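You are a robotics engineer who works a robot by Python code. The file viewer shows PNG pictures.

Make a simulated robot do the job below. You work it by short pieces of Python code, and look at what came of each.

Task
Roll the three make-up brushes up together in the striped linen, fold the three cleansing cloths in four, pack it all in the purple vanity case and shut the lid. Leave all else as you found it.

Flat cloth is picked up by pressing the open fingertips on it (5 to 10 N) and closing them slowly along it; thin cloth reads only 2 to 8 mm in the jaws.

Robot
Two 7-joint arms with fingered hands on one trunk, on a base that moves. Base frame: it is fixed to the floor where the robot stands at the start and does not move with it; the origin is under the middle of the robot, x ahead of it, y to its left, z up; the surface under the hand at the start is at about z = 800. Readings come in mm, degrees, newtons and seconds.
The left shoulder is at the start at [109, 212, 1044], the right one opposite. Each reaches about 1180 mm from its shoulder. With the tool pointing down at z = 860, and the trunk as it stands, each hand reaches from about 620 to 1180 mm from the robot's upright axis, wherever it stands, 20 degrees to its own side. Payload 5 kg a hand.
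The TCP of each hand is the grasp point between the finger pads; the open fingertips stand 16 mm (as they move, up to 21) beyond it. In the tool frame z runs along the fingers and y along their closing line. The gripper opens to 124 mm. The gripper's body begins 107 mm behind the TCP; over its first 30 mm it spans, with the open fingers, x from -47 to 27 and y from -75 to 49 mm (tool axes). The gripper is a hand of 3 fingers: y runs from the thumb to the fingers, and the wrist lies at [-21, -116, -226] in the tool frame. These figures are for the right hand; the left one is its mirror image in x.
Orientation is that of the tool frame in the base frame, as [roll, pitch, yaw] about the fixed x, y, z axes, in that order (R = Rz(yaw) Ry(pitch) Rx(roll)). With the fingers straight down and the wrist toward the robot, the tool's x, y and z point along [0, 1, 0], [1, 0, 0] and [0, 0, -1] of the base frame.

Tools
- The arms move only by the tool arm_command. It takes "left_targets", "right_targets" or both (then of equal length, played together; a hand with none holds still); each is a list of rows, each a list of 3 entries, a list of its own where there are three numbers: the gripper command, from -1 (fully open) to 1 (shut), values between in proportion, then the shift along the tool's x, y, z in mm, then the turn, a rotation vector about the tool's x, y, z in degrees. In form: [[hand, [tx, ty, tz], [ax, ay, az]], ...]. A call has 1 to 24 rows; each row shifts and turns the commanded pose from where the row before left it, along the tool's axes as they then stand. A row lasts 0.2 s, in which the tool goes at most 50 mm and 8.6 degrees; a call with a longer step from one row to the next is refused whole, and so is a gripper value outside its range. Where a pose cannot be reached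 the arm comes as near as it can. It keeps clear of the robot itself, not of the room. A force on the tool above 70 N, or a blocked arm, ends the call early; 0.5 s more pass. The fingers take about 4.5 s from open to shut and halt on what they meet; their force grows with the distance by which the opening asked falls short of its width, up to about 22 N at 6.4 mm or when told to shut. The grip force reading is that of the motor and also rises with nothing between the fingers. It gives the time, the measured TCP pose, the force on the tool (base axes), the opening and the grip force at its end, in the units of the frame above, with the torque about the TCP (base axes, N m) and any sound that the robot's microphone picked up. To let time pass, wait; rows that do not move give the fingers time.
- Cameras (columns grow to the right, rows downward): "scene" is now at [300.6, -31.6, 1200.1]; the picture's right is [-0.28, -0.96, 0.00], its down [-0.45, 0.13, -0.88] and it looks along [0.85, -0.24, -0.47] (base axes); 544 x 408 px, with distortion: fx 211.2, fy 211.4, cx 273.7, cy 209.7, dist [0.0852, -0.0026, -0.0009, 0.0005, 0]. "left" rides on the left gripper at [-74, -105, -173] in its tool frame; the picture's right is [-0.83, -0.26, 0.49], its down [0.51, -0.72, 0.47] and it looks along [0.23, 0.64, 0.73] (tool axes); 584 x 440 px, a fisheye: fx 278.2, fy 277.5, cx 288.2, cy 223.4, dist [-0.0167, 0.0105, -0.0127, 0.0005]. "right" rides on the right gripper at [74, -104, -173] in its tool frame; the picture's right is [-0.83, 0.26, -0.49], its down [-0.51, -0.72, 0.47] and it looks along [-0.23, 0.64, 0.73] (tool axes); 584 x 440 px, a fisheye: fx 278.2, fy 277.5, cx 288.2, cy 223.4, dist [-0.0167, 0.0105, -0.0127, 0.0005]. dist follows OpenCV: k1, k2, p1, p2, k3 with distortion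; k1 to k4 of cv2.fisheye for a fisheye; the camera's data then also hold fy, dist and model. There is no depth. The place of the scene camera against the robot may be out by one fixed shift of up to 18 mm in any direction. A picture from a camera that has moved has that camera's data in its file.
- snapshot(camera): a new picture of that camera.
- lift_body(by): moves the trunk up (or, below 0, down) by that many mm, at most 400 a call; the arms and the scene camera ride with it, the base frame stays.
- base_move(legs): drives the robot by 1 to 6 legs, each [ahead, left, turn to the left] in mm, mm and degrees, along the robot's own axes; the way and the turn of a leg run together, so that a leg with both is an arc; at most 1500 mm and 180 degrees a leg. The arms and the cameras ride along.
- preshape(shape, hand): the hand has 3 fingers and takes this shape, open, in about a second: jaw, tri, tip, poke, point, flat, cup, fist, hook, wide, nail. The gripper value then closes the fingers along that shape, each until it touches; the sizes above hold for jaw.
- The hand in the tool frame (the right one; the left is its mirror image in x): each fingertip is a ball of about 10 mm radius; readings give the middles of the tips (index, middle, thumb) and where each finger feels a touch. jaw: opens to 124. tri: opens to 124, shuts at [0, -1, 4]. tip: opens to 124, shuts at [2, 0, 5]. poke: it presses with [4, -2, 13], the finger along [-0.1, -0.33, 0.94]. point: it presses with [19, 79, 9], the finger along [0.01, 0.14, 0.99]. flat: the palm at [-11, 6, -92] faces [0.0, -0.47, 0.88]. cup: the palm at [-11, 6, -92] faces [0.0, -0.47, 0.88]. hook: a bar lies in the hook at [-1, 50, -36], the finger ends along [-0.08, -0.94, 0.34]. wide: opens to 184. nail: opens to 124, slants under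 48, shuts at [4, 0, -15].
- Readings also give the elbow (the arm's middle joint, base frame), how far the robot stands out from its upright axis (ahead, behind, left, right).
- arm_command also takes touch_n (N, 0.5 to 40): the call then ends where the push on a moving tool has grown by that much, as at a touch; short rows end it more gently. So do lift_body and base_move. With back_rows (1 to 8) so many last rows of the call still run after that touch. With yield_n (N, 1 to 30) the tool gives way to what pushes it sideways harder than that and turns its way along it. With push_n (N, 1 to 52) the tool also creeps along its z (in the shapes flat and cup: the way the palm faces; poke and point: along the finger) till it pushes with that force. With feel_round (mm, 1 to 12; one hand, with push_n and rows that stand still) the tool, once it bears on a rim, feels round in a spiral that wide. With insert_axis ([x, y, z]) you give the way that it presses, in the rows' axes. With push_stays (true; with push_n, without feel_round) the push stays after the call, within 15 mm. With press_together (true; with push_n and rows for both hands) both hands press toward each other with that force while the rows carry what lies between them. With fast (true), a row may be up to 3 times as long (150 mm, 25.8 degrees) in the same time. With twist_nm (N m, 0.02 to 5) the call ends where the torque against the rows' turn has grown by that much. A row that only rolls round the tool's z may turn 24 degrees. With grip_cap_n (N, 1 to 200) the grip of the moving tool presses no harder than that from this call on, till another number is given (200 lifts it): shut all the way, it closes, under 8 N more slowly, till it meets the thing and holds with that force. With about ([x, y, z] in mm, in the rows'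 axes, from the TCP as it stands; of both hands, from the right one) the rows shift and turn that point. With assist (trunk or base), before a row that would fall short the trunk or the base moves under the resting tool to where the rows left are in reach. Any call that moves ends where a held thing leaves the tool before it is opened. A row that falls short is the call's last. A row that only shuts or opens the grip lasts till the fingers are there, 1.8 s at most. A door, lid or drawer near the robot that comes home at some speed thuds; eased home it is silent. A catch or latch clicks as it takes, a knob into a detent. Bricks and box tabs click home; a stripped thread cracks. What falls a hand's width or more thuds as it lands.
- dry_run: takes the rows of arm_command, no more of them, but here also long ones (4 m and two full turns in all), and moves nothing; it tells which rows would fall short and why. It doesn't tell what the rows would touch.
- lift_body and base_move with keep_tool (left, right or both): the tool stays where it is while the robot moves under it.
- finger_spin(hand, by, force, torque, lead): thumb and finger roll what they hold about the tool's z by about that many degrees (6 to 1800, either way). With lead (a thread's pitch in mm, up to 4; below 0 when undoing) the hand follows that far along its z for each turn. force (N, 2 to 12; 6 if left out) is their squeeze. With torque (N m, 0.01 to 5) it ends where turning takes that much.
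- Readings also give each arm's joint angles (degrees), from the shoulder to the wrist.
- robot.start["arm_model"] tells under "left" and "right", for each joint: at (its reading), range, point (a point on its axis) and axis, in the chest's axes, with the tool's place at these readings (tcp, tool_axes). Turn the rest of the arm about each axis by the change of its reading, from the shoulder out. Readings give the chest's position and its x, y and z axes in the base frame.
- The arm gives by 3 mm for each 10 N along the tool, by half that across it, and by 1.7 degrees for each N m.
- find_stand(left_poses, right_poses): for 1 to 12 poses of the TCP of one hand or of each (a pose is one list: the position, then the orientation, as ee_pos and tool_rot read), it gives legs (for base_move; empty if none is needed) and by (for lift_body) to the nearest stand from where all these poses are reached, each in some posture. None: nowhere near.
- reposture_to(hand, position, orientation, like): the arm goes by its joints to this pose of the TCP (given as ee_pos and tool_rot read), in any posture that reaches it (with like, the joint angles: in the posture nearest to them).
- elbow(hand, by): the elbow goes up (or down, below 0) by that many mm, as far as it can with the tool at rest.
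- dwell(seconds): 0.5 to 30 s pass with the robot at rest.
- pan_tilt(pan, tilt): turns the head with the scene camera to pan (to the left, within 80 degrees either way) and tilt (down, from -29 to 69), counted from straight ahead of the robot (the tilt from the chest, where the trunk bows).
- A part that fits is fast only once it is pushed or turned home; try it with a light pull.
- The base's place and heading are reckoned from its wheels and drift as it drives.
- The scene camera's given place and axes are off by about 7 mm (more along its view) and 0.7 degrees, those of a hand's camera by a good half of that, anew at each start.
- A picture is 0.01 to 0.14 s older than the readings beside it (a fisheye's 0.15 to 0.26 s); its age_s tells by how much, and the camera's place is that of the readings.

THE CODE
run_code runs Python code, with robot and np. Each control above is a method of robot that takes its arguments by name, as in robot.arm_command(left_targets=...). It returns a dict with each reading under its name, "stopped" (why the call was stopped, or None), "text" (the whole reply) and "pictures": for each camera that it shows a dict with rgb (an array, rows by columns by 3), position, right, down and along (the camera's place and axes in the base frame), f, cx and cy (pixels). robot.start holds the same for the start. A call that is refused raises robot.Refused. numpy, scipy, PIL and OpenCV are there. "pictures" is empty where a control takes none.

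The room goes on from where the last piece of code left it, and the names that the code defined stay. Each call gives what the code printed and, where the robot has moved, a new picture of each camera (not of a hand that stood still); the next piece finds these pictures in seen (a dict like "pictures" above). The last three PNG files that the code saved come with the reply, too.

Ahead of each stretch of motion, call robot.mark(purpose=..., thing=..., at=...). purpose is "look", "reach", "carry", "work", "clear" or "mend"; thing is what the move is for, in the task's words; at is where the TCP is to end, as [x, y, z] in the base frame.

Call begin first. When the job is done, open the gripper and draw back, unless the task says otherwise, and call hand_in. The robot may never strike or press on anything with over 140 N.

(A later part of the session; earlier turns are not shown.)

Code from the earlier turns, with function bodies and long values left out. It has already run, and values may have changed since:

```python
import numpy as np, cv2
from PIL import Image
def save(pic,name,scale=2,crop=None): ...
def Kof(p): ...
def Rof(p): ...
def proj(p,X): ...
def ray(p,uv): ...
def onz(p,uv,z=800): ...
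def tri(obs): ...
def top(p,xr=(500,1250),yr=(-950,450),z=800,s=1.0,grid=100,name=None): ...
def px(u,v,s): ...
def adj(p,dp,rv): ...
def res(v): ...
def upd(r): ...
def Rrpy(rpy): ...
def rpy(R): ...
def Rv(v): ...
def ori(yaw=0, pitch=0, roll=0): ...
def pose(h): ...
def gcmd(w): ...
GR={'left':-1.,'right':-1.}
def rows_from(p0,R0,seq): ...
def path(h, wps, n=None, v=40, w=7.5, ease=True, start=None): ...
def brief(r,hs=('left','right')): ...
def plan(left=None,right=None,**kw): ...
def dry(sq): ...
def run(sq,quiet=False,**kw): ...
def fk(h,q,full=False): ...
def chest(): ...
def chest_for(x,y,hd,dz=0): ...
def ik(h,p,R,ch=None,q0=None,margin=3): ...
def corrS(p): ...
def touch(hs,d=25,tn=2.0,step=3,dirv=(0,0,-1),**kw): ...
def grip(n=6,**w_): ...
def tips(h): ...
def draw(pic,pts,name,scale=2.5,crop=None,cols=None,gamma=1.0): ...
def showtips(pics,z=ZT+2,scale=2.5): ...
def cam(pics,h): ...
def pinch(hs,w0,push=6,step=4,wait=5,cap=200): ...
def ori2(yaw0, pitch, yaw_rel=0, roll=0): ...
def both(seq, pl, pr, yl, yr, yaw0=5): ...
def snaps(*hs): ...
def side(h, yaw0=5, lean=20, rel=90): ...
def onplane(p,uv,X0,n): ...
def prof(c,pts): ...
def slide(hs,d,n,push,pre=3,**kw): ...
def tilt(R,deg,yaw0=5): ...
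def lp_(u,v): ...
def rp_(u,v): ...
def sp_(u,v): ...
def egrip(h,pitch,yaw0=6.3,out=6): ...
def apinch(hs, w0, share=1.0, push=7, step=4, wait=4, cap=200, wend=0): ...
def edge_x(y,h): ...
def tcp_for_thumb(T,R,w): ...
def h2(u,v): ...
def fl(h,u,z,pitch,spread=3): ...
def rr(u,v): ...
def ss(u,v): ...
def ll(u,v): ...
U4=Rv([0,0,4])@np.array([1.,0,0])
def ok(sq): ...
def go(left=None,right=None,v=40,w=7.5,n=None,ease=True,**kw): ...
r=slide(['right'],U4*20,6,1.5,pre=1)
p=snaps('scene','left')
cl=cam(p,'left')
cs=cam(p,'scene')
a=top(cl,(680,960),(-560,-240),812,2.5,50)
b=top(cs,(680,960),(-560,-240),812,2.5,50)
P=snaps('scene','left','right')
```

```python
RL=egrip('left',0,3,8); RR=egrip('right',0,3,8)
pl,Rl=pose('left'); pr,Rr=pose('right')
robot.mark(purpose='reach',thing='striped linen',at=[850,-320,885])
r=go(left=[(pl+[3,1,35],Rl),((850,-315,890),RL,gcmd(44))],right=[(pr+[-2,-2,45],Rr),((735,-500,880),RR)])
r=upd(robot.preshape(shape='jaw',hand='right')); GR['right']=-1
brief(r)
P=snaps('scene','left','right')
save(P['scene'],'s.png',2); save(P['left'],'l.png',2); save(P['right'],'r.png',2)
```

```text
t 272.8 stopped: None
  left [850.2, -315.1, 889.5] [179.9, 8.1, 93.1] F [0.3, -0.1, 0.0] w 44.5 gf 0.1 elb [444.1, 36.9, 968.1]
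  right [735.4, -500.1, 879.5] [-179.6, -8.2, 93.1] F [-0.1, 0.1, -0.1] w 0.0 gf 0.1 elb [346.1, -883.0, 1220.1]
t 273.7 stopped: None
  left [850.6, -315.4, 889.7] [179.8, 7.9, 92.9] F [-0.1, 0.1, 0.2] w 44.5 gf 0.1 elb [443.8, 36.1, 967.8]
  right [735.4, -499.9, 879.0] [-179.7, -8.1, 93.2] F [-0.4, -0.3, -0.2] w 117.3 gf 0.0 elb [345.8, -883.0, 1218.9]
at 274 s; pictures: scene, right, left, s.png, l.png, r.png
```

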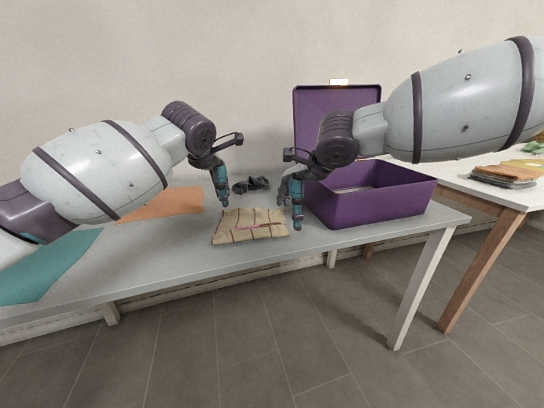

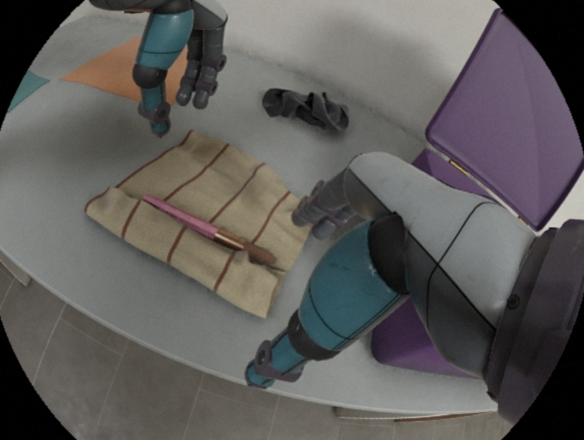

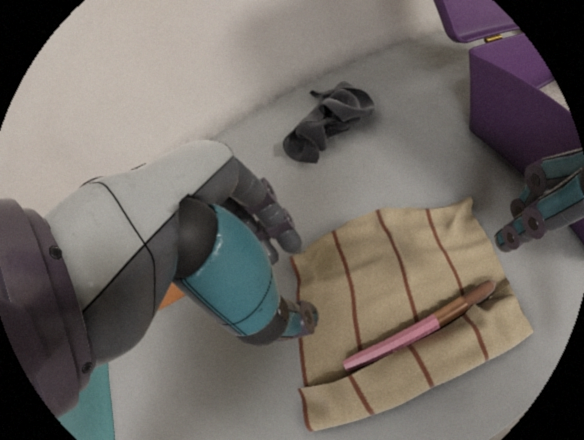

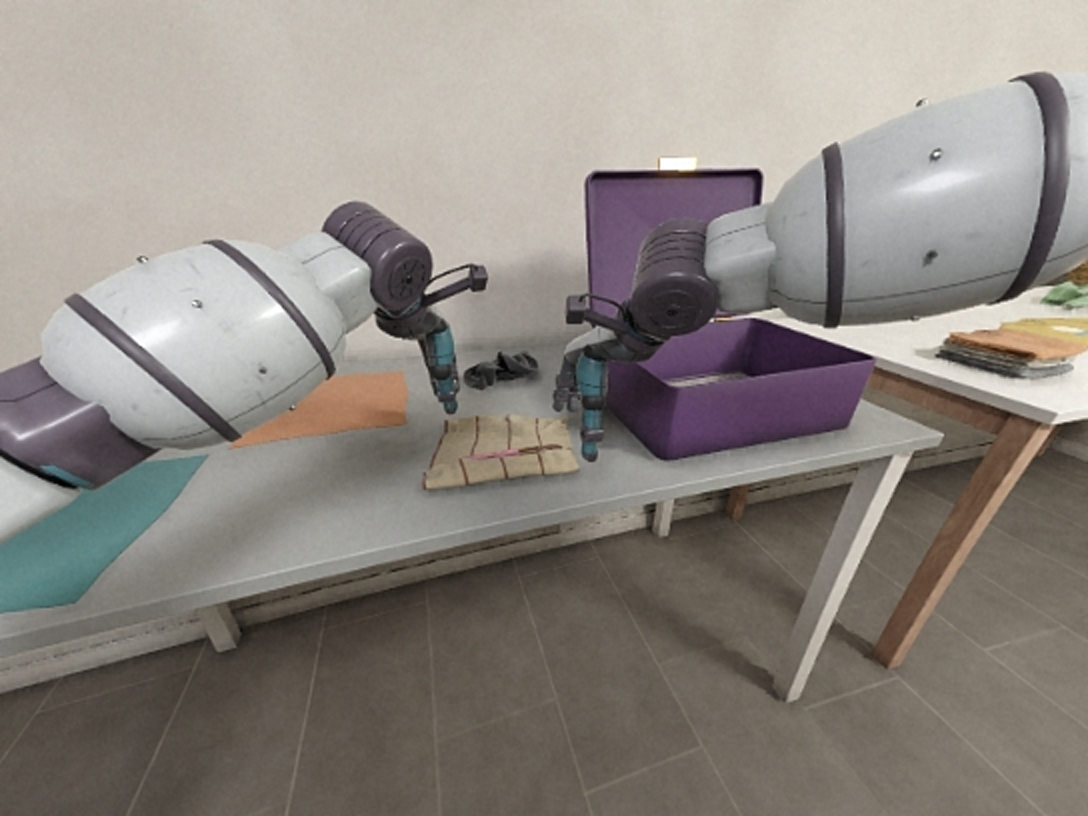

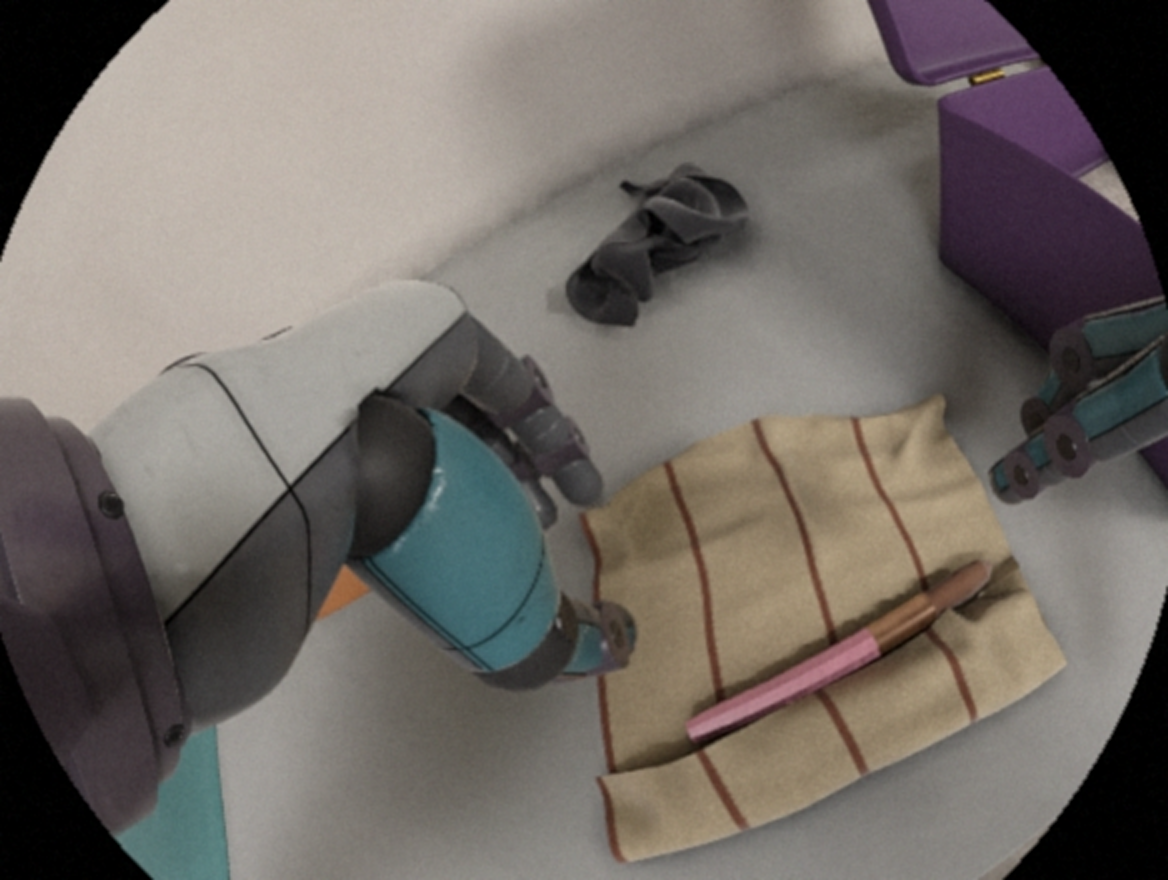

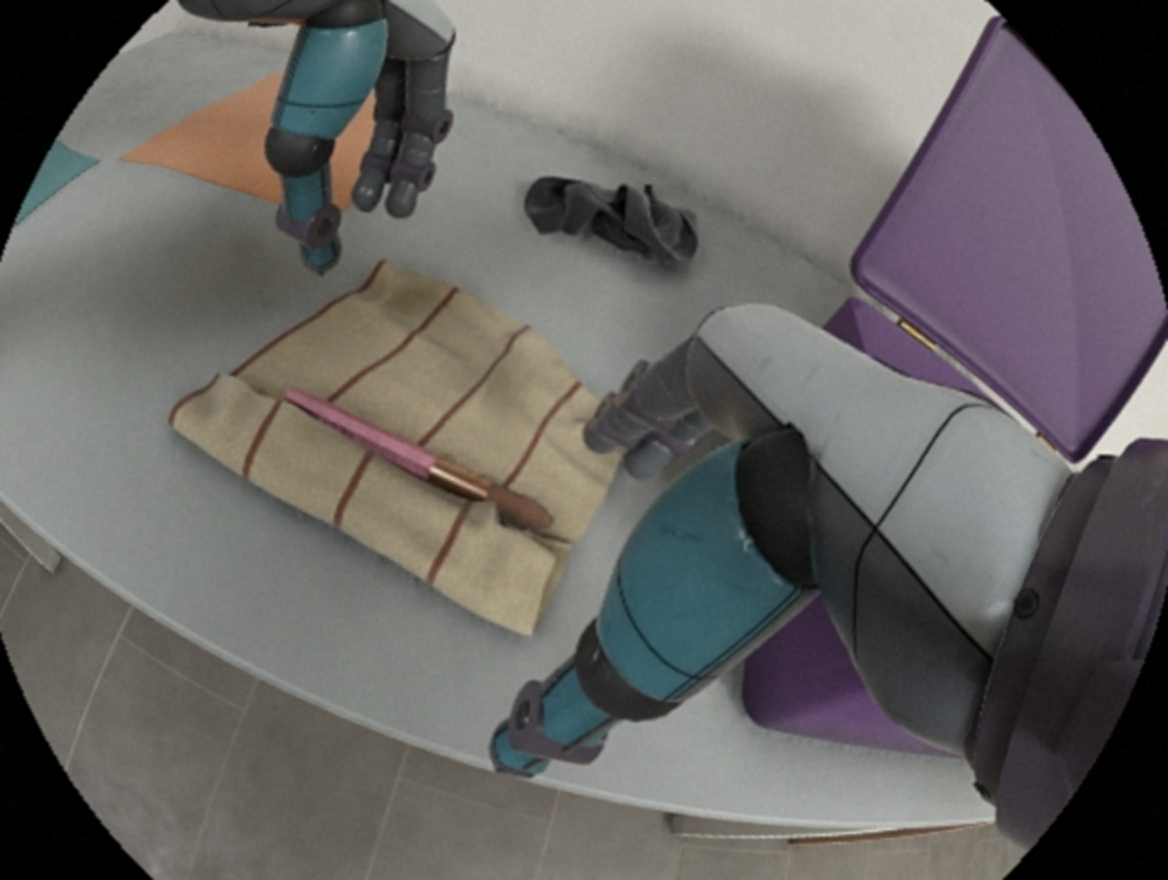

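```python
a=top(P['left'],(680,960),(-560,-240),z=799,s=2.2,grid=20); b=top(P['right'],(680,960),(-560,-240),z=799,s=2.2,grid=20)
Image.fromarray(np.hstack([a,b])).save('t.png')
L,Rr_=P['left'],P['right']
for a,b in [((582,515),(383,261)),((668,464),(456,289)),((756,420),(528,326)),((855,419),(579,383)),((597,777),(219,373)),((618,860),(172,418)),((1066,663),(531,633)),((690,729),(287,396)),((990,567),(553,522))]:
    print(tri([(L,np.array(a)/2-0.25),(Rr_,np.array(b)/2-0.25)]))
print(onz(L,np.array((942,397))/2,800),onz(L,np.array((942,397))/2,810))
```

```text
(array([ 929.6, -300.5,  792.5]), [2.8, 2.8])
(array([ 939.1, -360.6,  792.5]), [2.8, 2.8])
(array([ 944.4, -421.4,  789.1]), [3.2, 3.2])
(array([ 912.5, -474.3,  793.1]), [3.3, 3.3])
(array([ 778.5, -270.8,  786.6]), [0.8, 0.8])
(array([ 731.9, -274.5,  796.4]), [0.3, 0.3])
(array([ 729.7, -506.9,  803.5]), [2.7, 2.7])
(array([ 786.6, -324.3,  794.3]), [2.7, 2.7])
(array([ 795.6, -494.6,  800.5]), [2.0, 2.0])
[[ 897.9 -531.2  800. ]] [[ 892.4 -525.3  810. ]]
at 274 s; pictures: t.png
```

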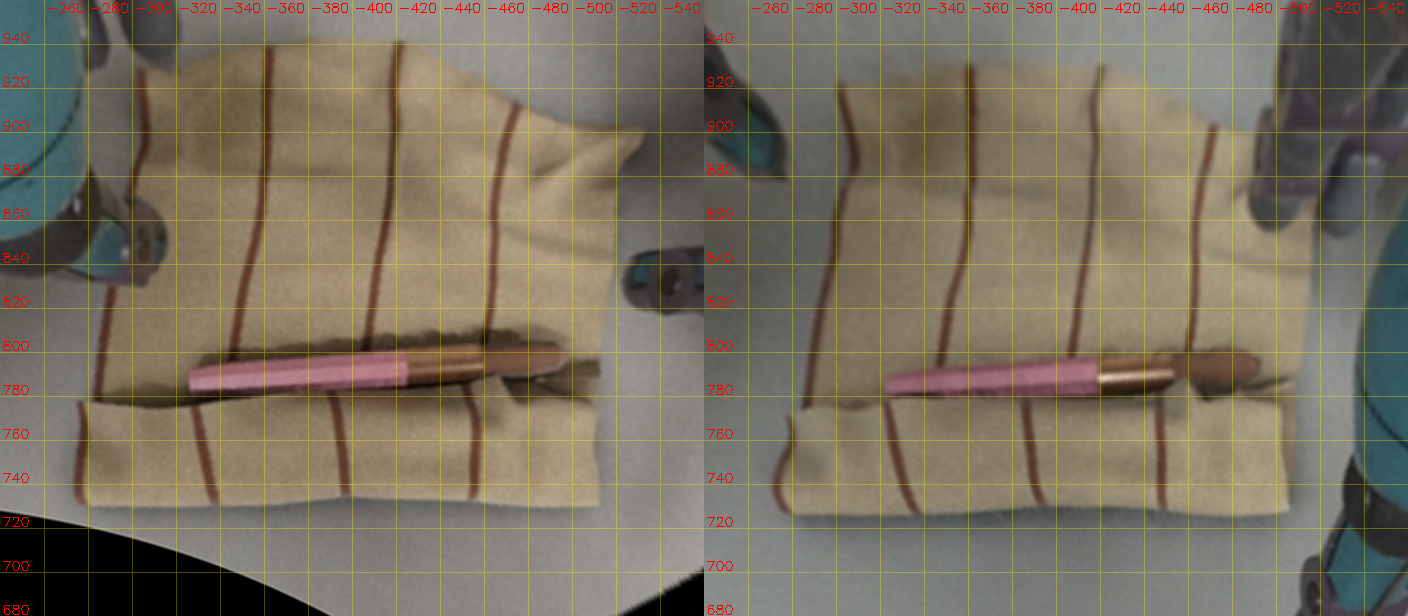

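```python
def avg(camn,n=6):
    ims=[snaps(camn)[camn] for _ in range(n)]
    p=dict(ims[0]); p['rgb']=np.clip(np.mean([i['rgb'].astype(float) for i in ims],0),0,255).astype(np.uint8); return p
La=avg('left'); Ra=avg('right'); Sa=avg('scene')
def crop(p,box,scale,name=None,gamma=1.0,stretch=False):
    x0,y0,x1,y1=box
    im=p['rgb'][y0:y1,x0:x1].astype(np.float32)
    if stretch:
        lo,hi=np.percentile(im,0.5),np.percentile(im,99.7); im=(im-lo)/(hi-lo)*255
    im=np.clip(im,0,255)/255
    im=(im**gamma*255).astype(np.uint8)
    im=cv2.resize(im,None,fx=scale,fy=scale,interpolation=cv2.INTER_LANCZOS4)
    if name: Image.fromarray(im).save(name)
    return im
crop(La,(280,180,560,440),4,'l.png',stretch=True)
crop(Ra,(70,110,340,330),4,'r.png',stretch=True)
crop(Sa,(200,165,310,255),9,'s.png',stretch=True);
```

```text
at 274 s; pictures: l.png, r.png, s.png
```

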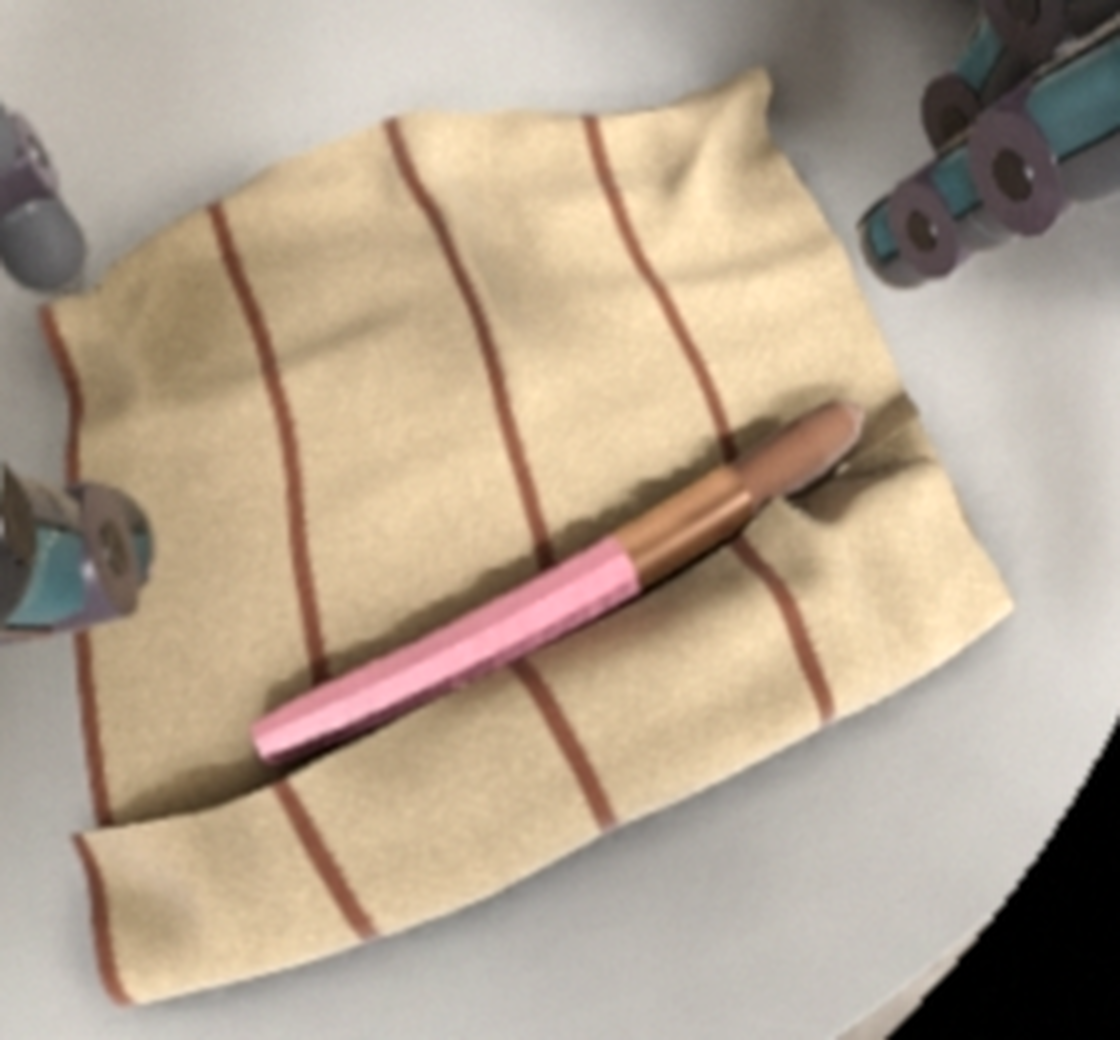

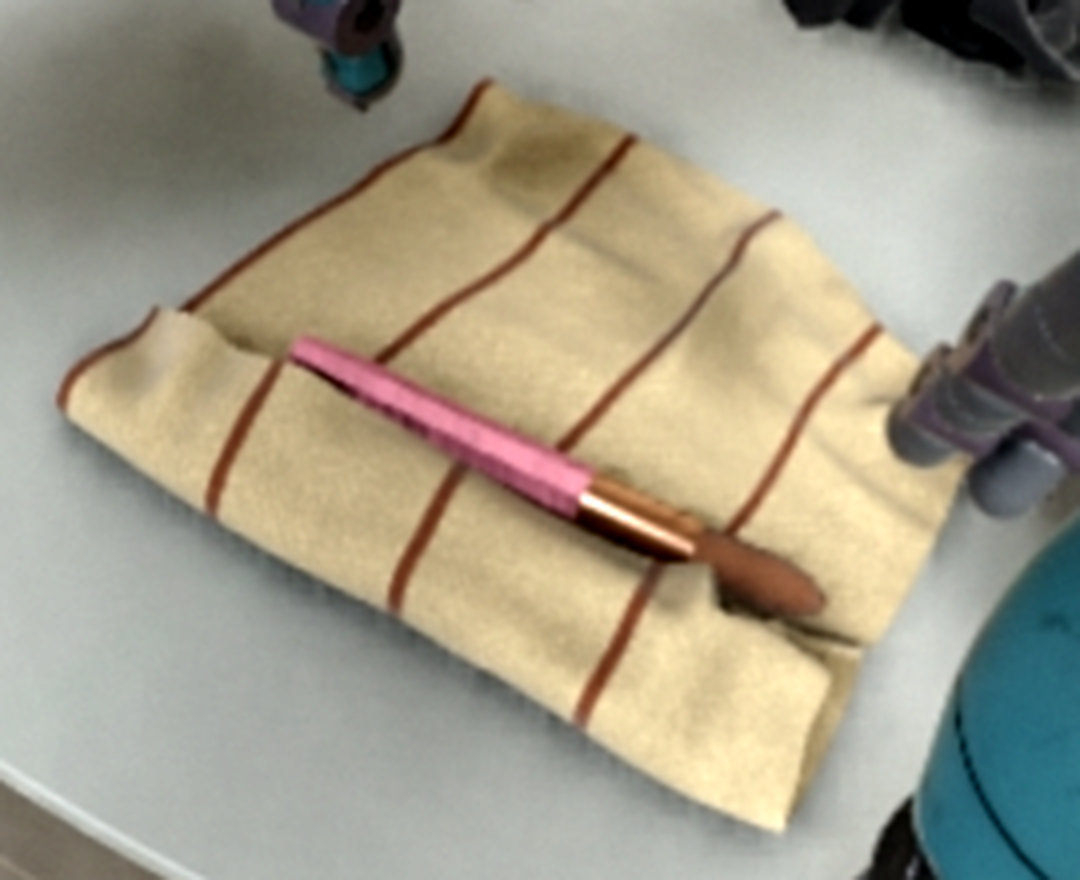

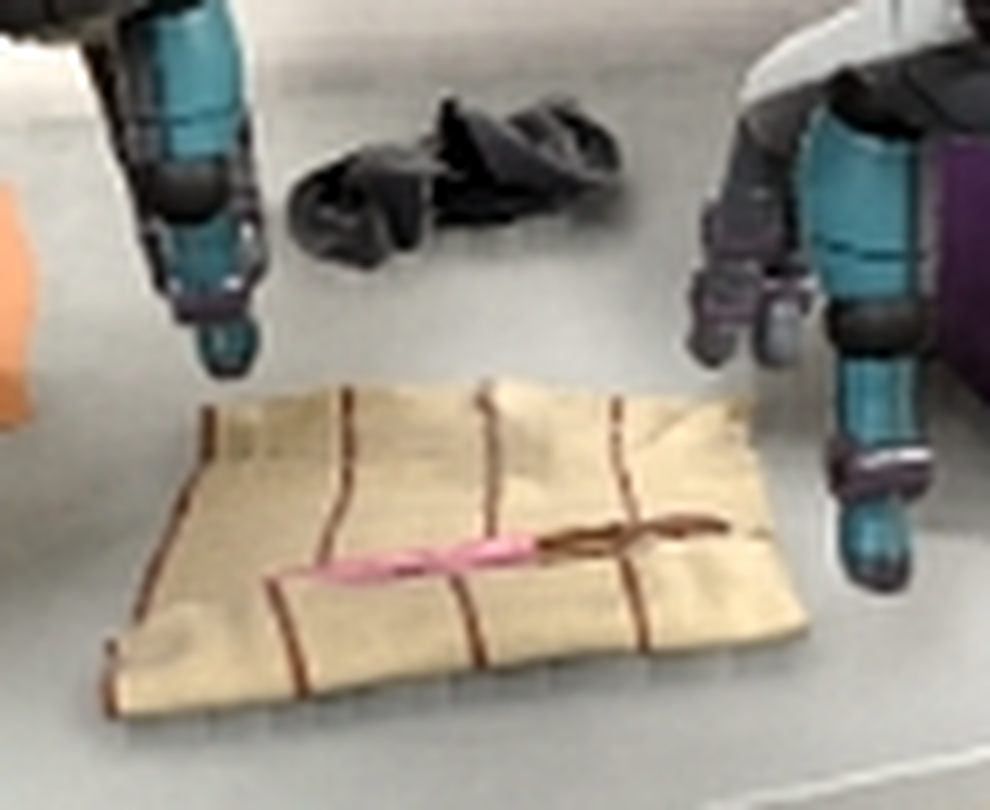

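```python
RL0=egrip('left',0,0,2); RR0=egrip('right',0,0,2)
robot.mark(purpose='mend',thing='striped linen',at=[790,-303,816])
r=go(left=[((800,-303,865),RL0,gcmd(38)),((791,-303,845),RL0,gcmd(38))],right=[((785,-501,868),RR0,gcmd(40)),((792,-501,848),RR0,gcmd(40))],n=13)
P=snaps('scene','left','right')
print(tips('left'),tips('right'))
def drop(h): 
    t=tips(h).copy(); t[:,2]=801; return t
draw(P['left'],np.vstack([drop('left'),drop('right')]),'l.png',2)
draw(P['right'],np.vstack([drop('left'),drop('right')]),'r.png',2)
```

```text
t 277.3 stopped: None
  left [790.9, -302.8, 845.2] [-179.8, 1.9, 90.3] F [-0.1, 0.0, 0.2] w 38.0 gf 0.1 elb [426.1, 71.1, 951.1]
  right [792.5, -501.2, 847.8] [179.8, -2.0, 89.9] F [0.3, -0.3, -0.1] w 39.4 gf 0.0 elb [389.9, -832.9, 1223.1]
[[ 818.6 -312.4  840.6]
 [ 820.3 -286.7  838.9]
 [ 761.2 -302.9  841.6]] [[ 822.3 -493.3  843. ]
 [ 822.2 -516.4  842.8]
 [ 761.2 -501.2  843.1]]
at 277 s; pictures: scene, right, left, l.png, r.png
```

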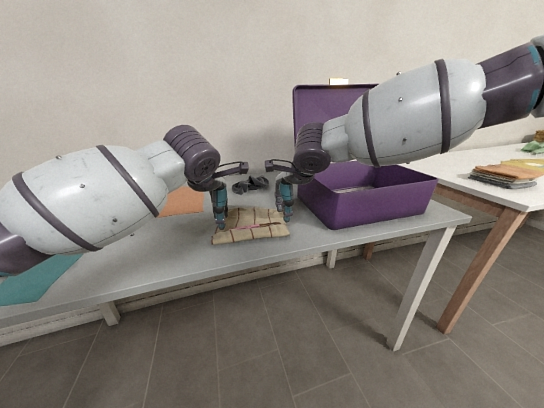

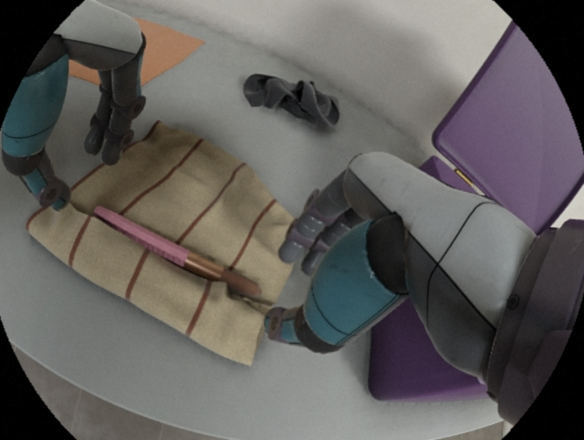

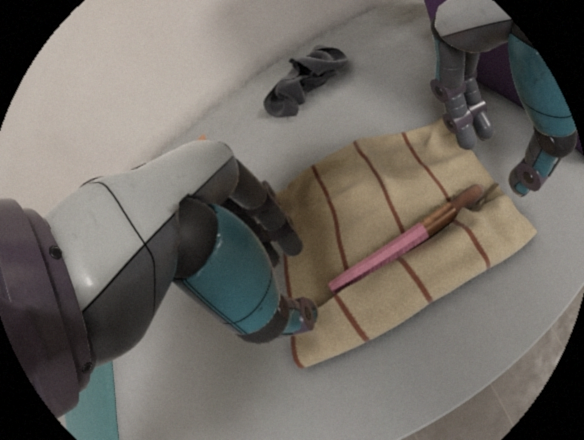

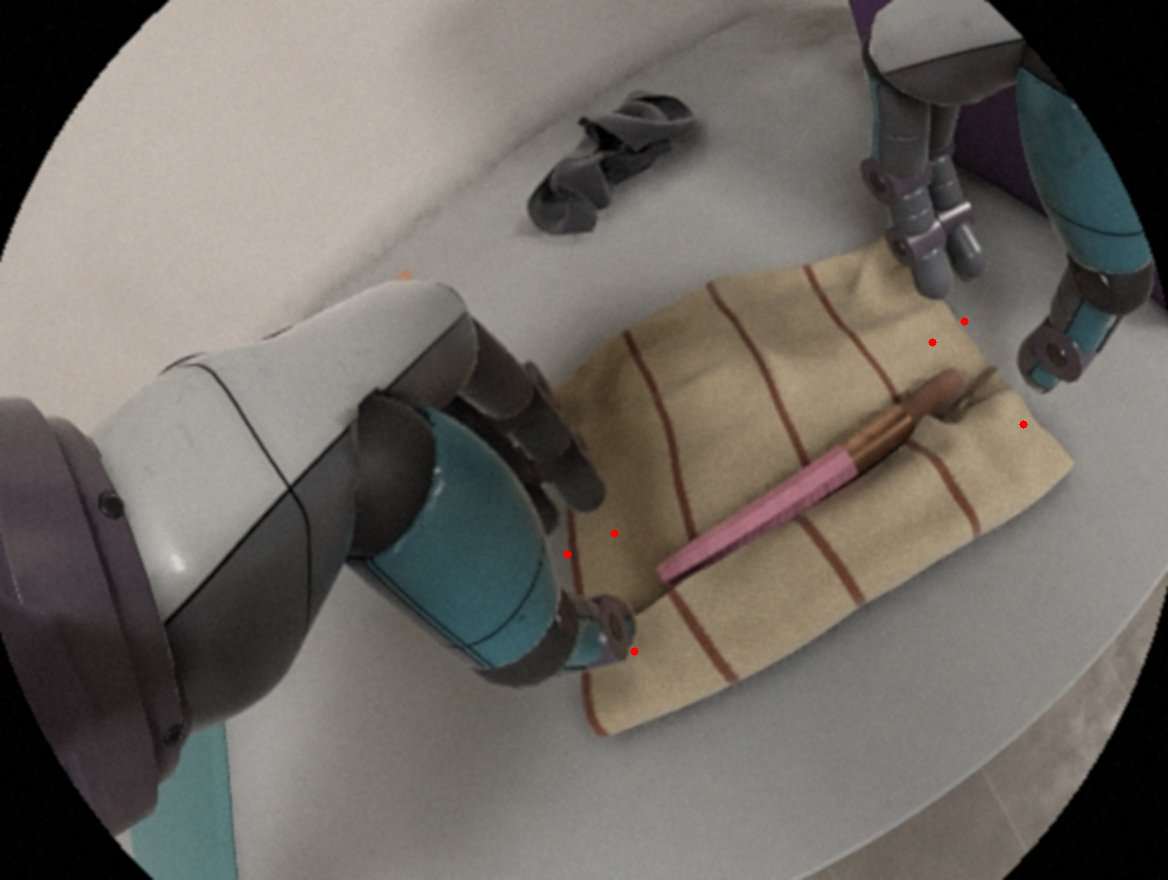

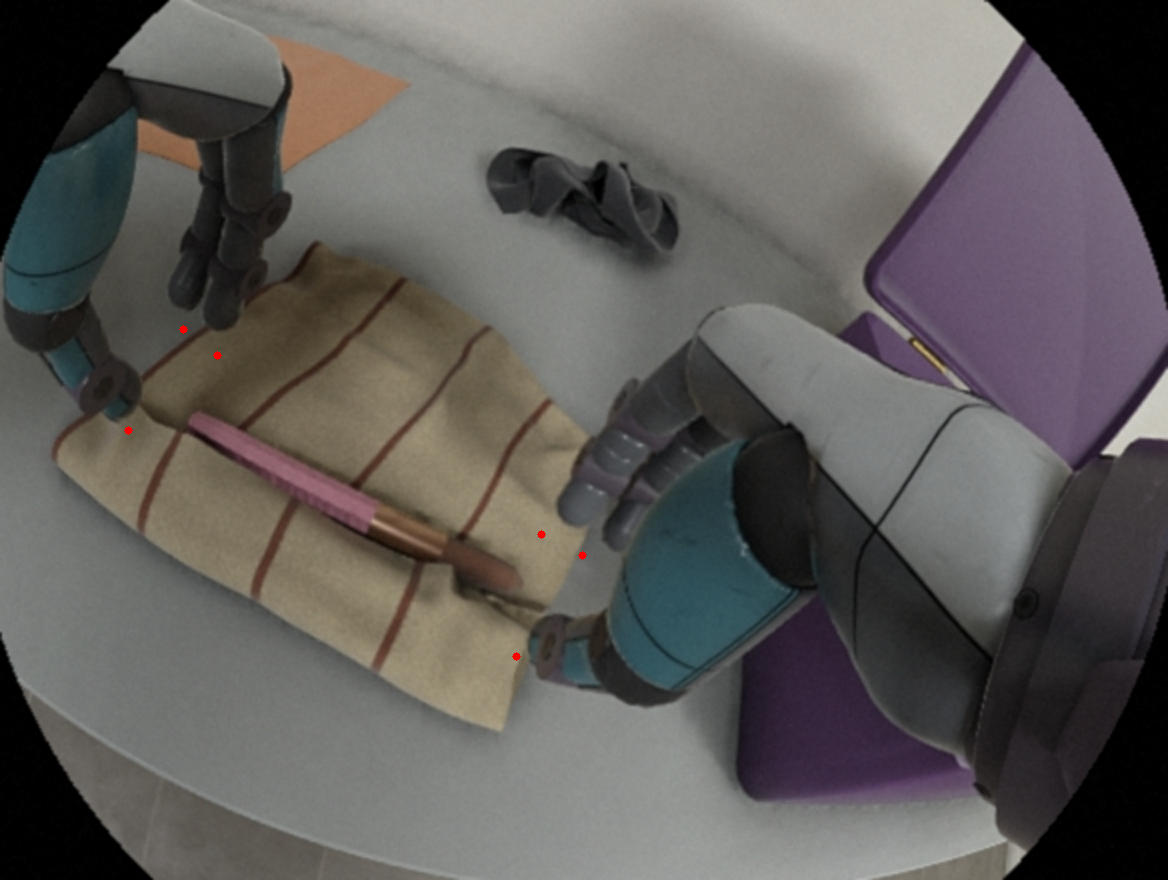

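```python
La=avg('left'); Ra=avg('right')
print(pose('left')[0],pose('right')[0],GR)
a=top(La,(690,850),(-540,-250),z=812,s=3,grid=20); b=top(Ra,(690,850),(-540,-250),z=812,s=3,grid=20)
Image.fromarray(np.vstack([a,b])).save('t.png')
crop(Ra,(190,250,320,380),7,'r.png',stretch=True); crop(La,(420,150,560,280),7,'l.png',stretch=True);
```

```text
[ 790.9 -302.8  845.2] [ 792.5 -501.2  847.8] {'left': 0.3870967741935484, 'right': 0.3548387096774194}
at 277 s; pictures: t.png, r.png, l.png
```

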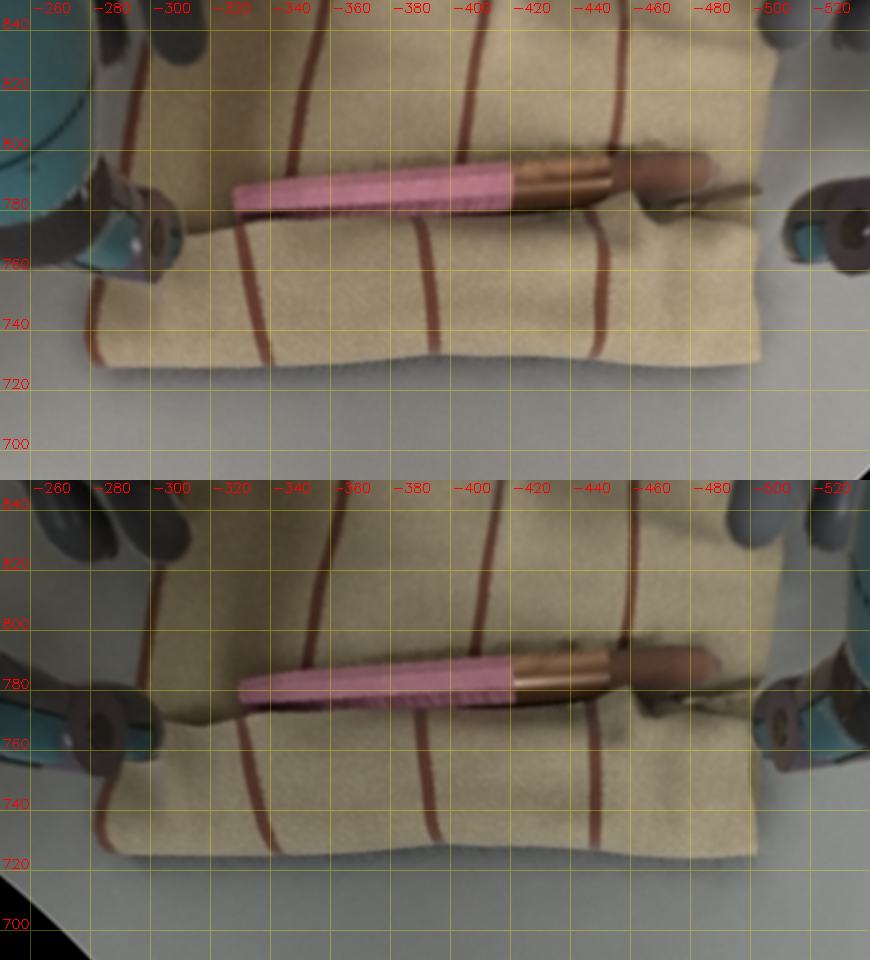

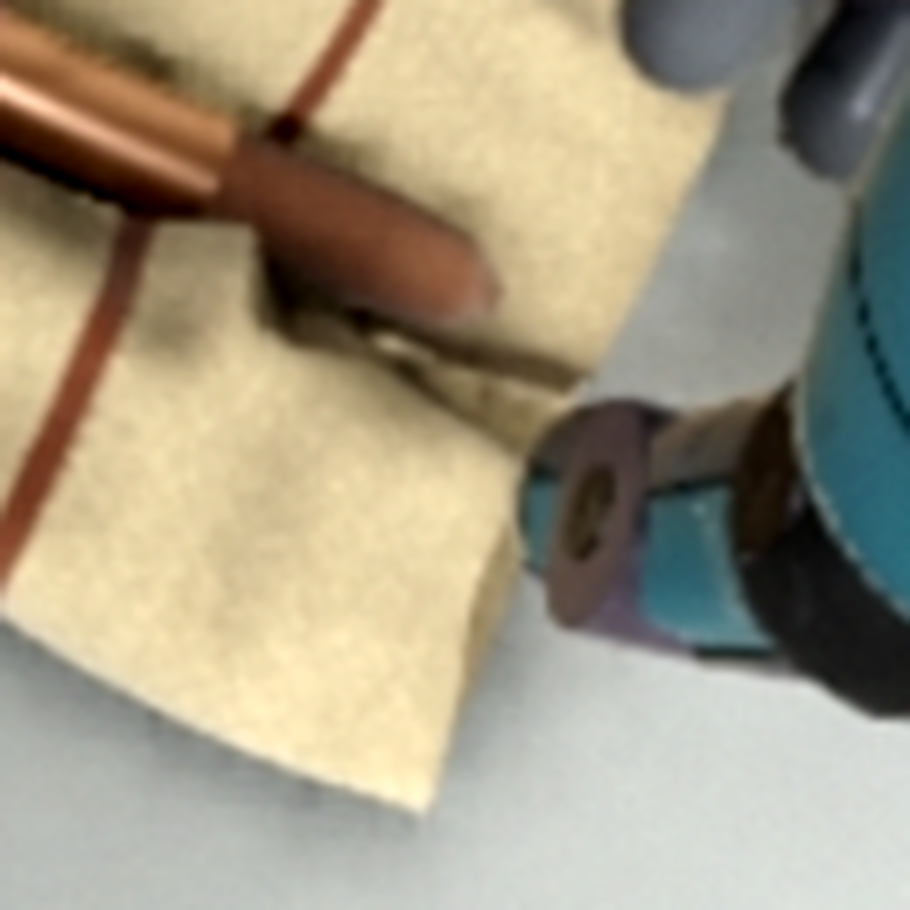

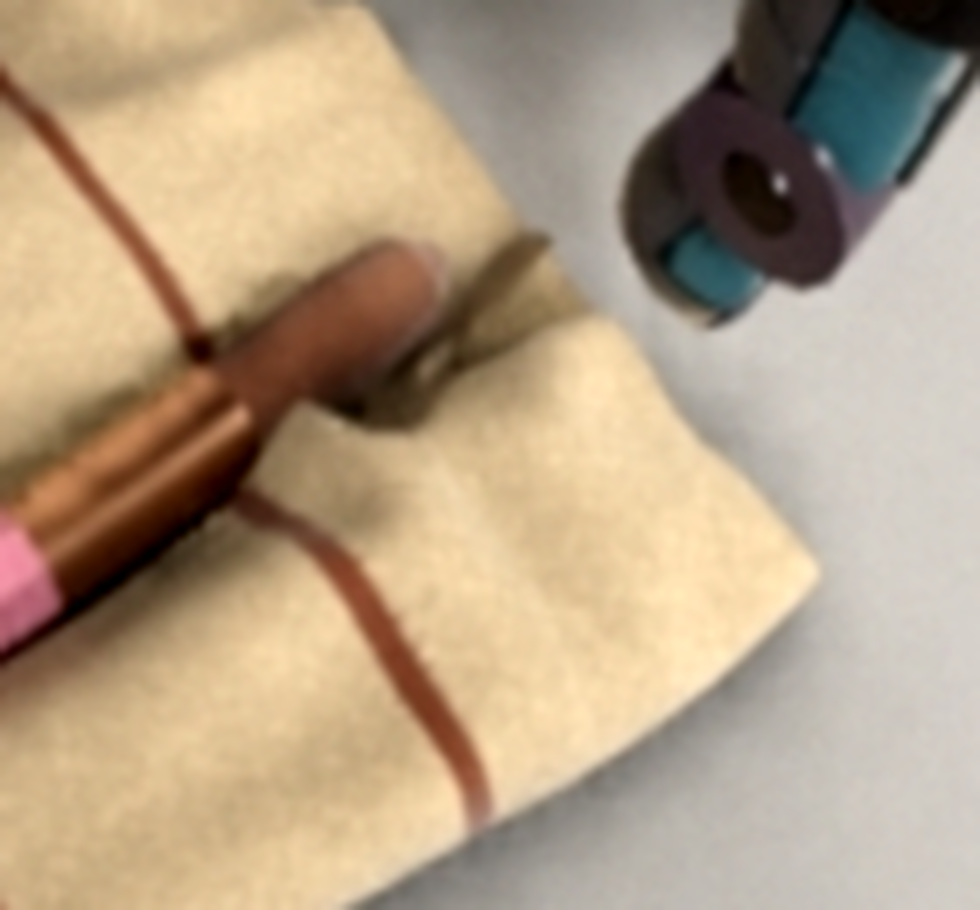

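```python
def rpinch(hs,w0,w1,share=1.0,push=5,step=4,wait=4):
    # opening while pressing; share=1: the fingers stay, the thumb travels outward
    ws=[w0]*wait+list(np.linspace(w0,w1,int(np.ceil(abs(w1-w0)/step))+1)[1:])+[w1]
    sq={}
    for h in hs:
        p_,R_=pose(h); sh=share[h] if isinstance(share,dict) else share
        sq[h]=[(p_+R_[:,1]*sh*(w0-x)/2,R_,gcmd(x)) for x in ws]
    return run(sq,push_n=push)
r=go(left=[((790,-304,824),None)],right=[((791,-494,835),None),((791,-493,826),None)],v=12,touch_n=3)
print(tips('left'),tips('right'))
P=snaps('left','right'); save(P['left'],'l.png',2); save(P['right'],'r.png',2)
```

```text
t 278.7 stopped: None
  left [790.0, -303.8, 823.8] [-179.8, 1.9, 90.3] F [0.2, 0.1, 0.2] w 38.0 gf 0.0 elb [422.9, 72.0, 939.2]
  right [790.7, -492.6, 826.2] [179.8, -2.0, 89.9] F [0.0, -0.7, -0.1] w 39.4 gf 0.2 elb [398.0, -828.9, 1211.9]
[[ 817.7 -313.4  819.2]
 [ 819.4 -287.7  817.5]
 [ 760.3 -303.9  820.2]] [[ 820.5 -484.7  821.4]
 [ 820.4 -507.8  821.2]
 [ 759.4 -492.6  821.5]]
at 279 s; pictures: scene, right, left, l.png, r.png
```

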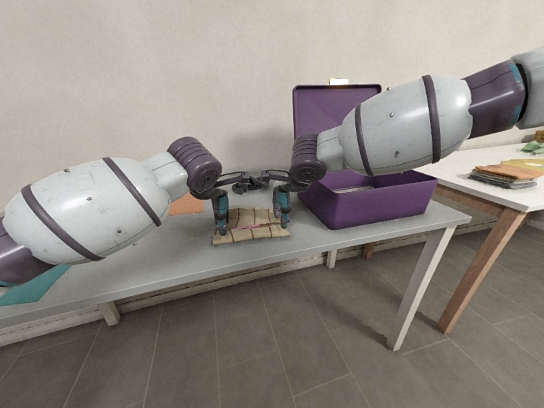

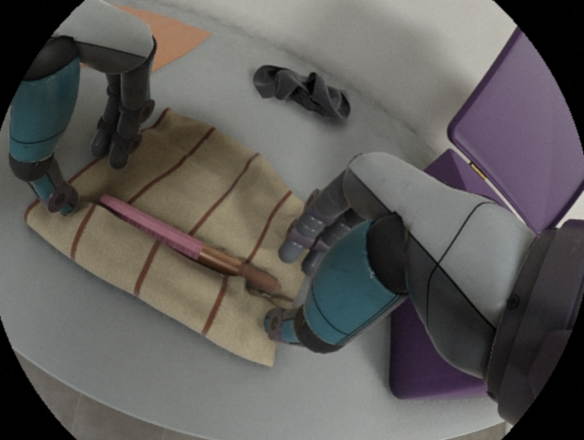

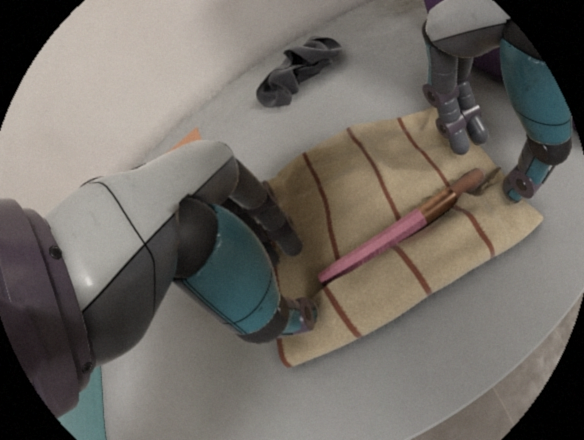

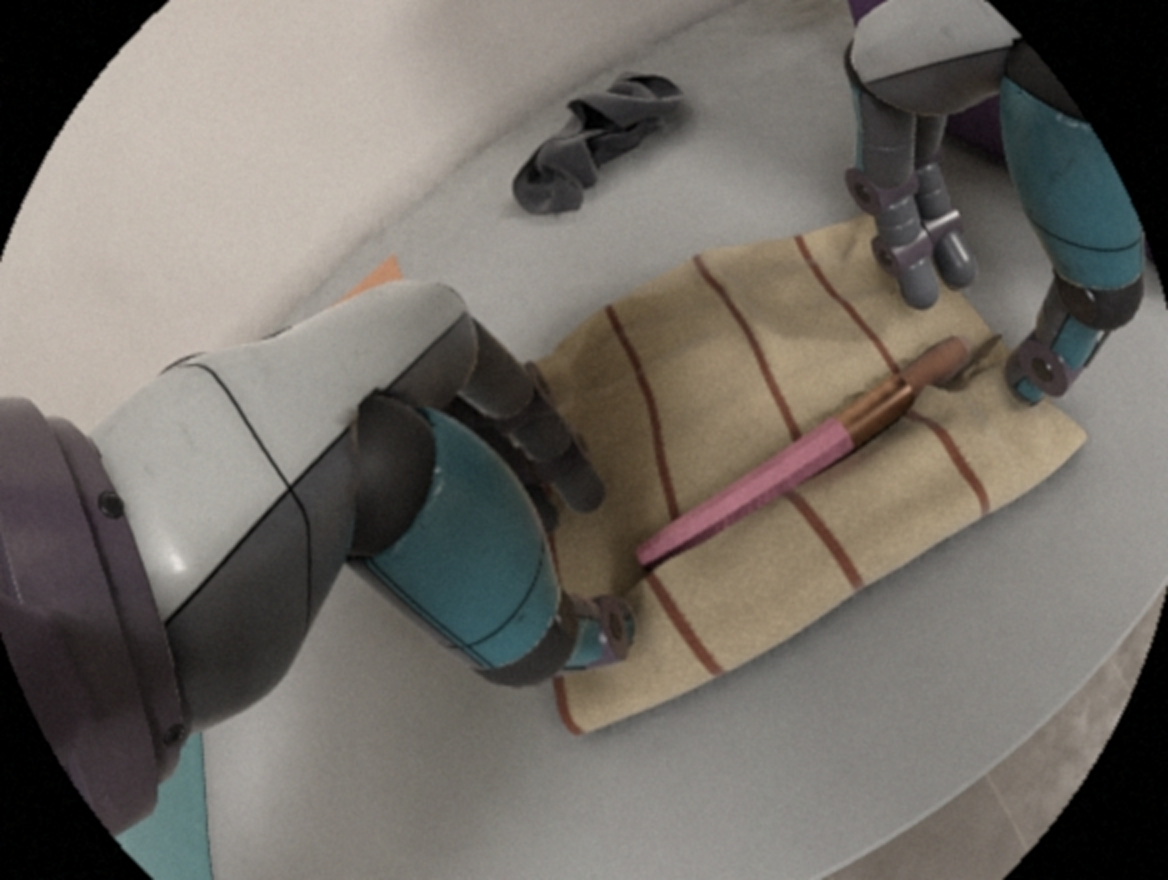

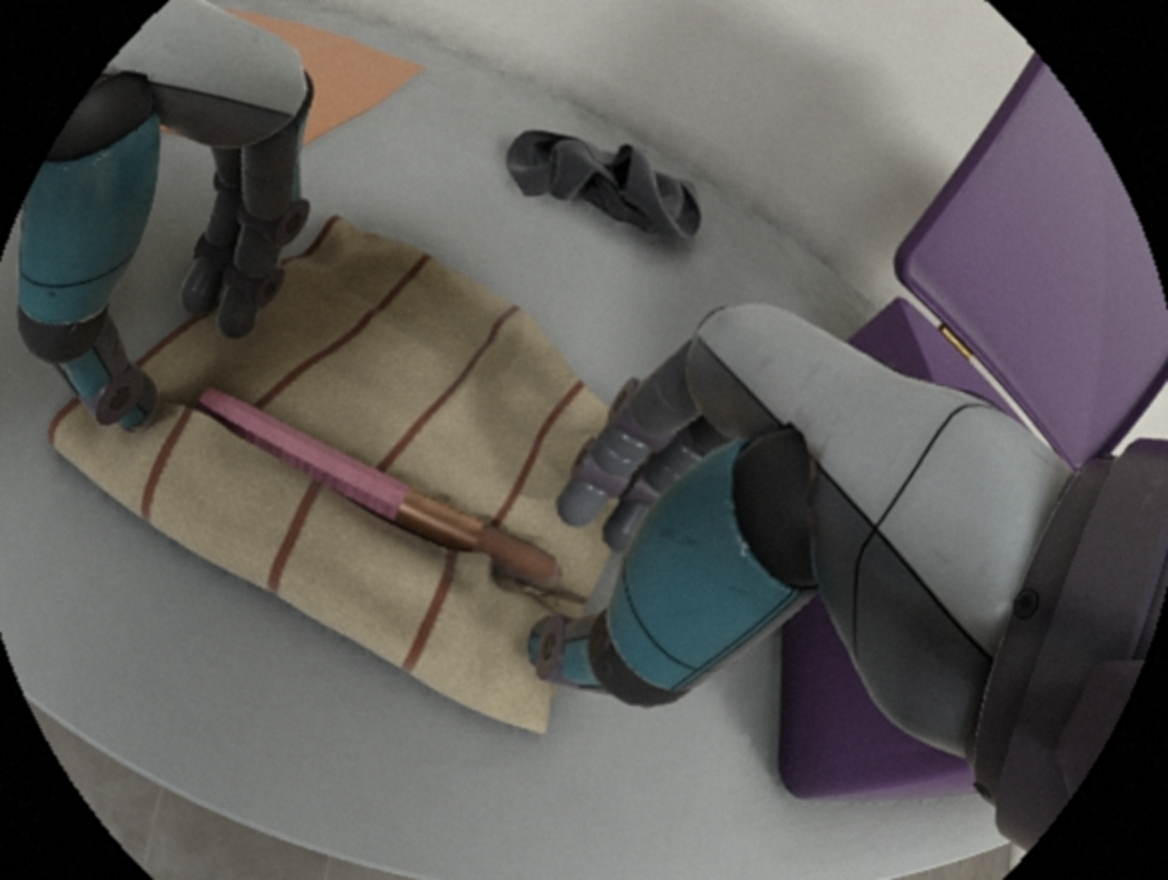

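```python
r=rpinch(['left','right'],39,63,share=1.0,push=5,wait=6)
for h in('left','right'): print(tips(h),r.get(h+'_touch'))
La=avg('left',3); Ra=avg('right',3)
a=top(La,(690,850),(-540,-250),z=812,s=3,grid=20); b=top(Ra,(690,850),(-540,-250),z=812,s=3,grid=20)
Image.fromarray(np.vstack([a,b])).save('t.png')
save(La,'l.png',2); save(Ra,'r.png',2)
```

```text
t 281.9 stopped: None
  left [777.2, -304.1, 811.7] [-179.8, 1.9, 90.3] F [0.6, 1.3, 4.6] w 65.5 gf 3.8 elb [417.0, 77.0, 929.0]
  right [777.9, -491.7, 812.8] [179.8, -2.0, 89.9] F [0.8, -0.9, 4.7] w 63.8 gf 0.0 elb [398.0, -832.1, 1208.2]
[[ 818.9 -313.   806.5]
 [ 819.9 -287.9  807.5]
 [ 731.6 -304.5  808.7]] None
[[ 818.4 -482.4  808.4]
 [ 819.  -507.5  808.5]
 [ 732.6 -490.9  810.2]] None
at 282 s; pictures: scene, right, left, t.png, l.png, r.png
```

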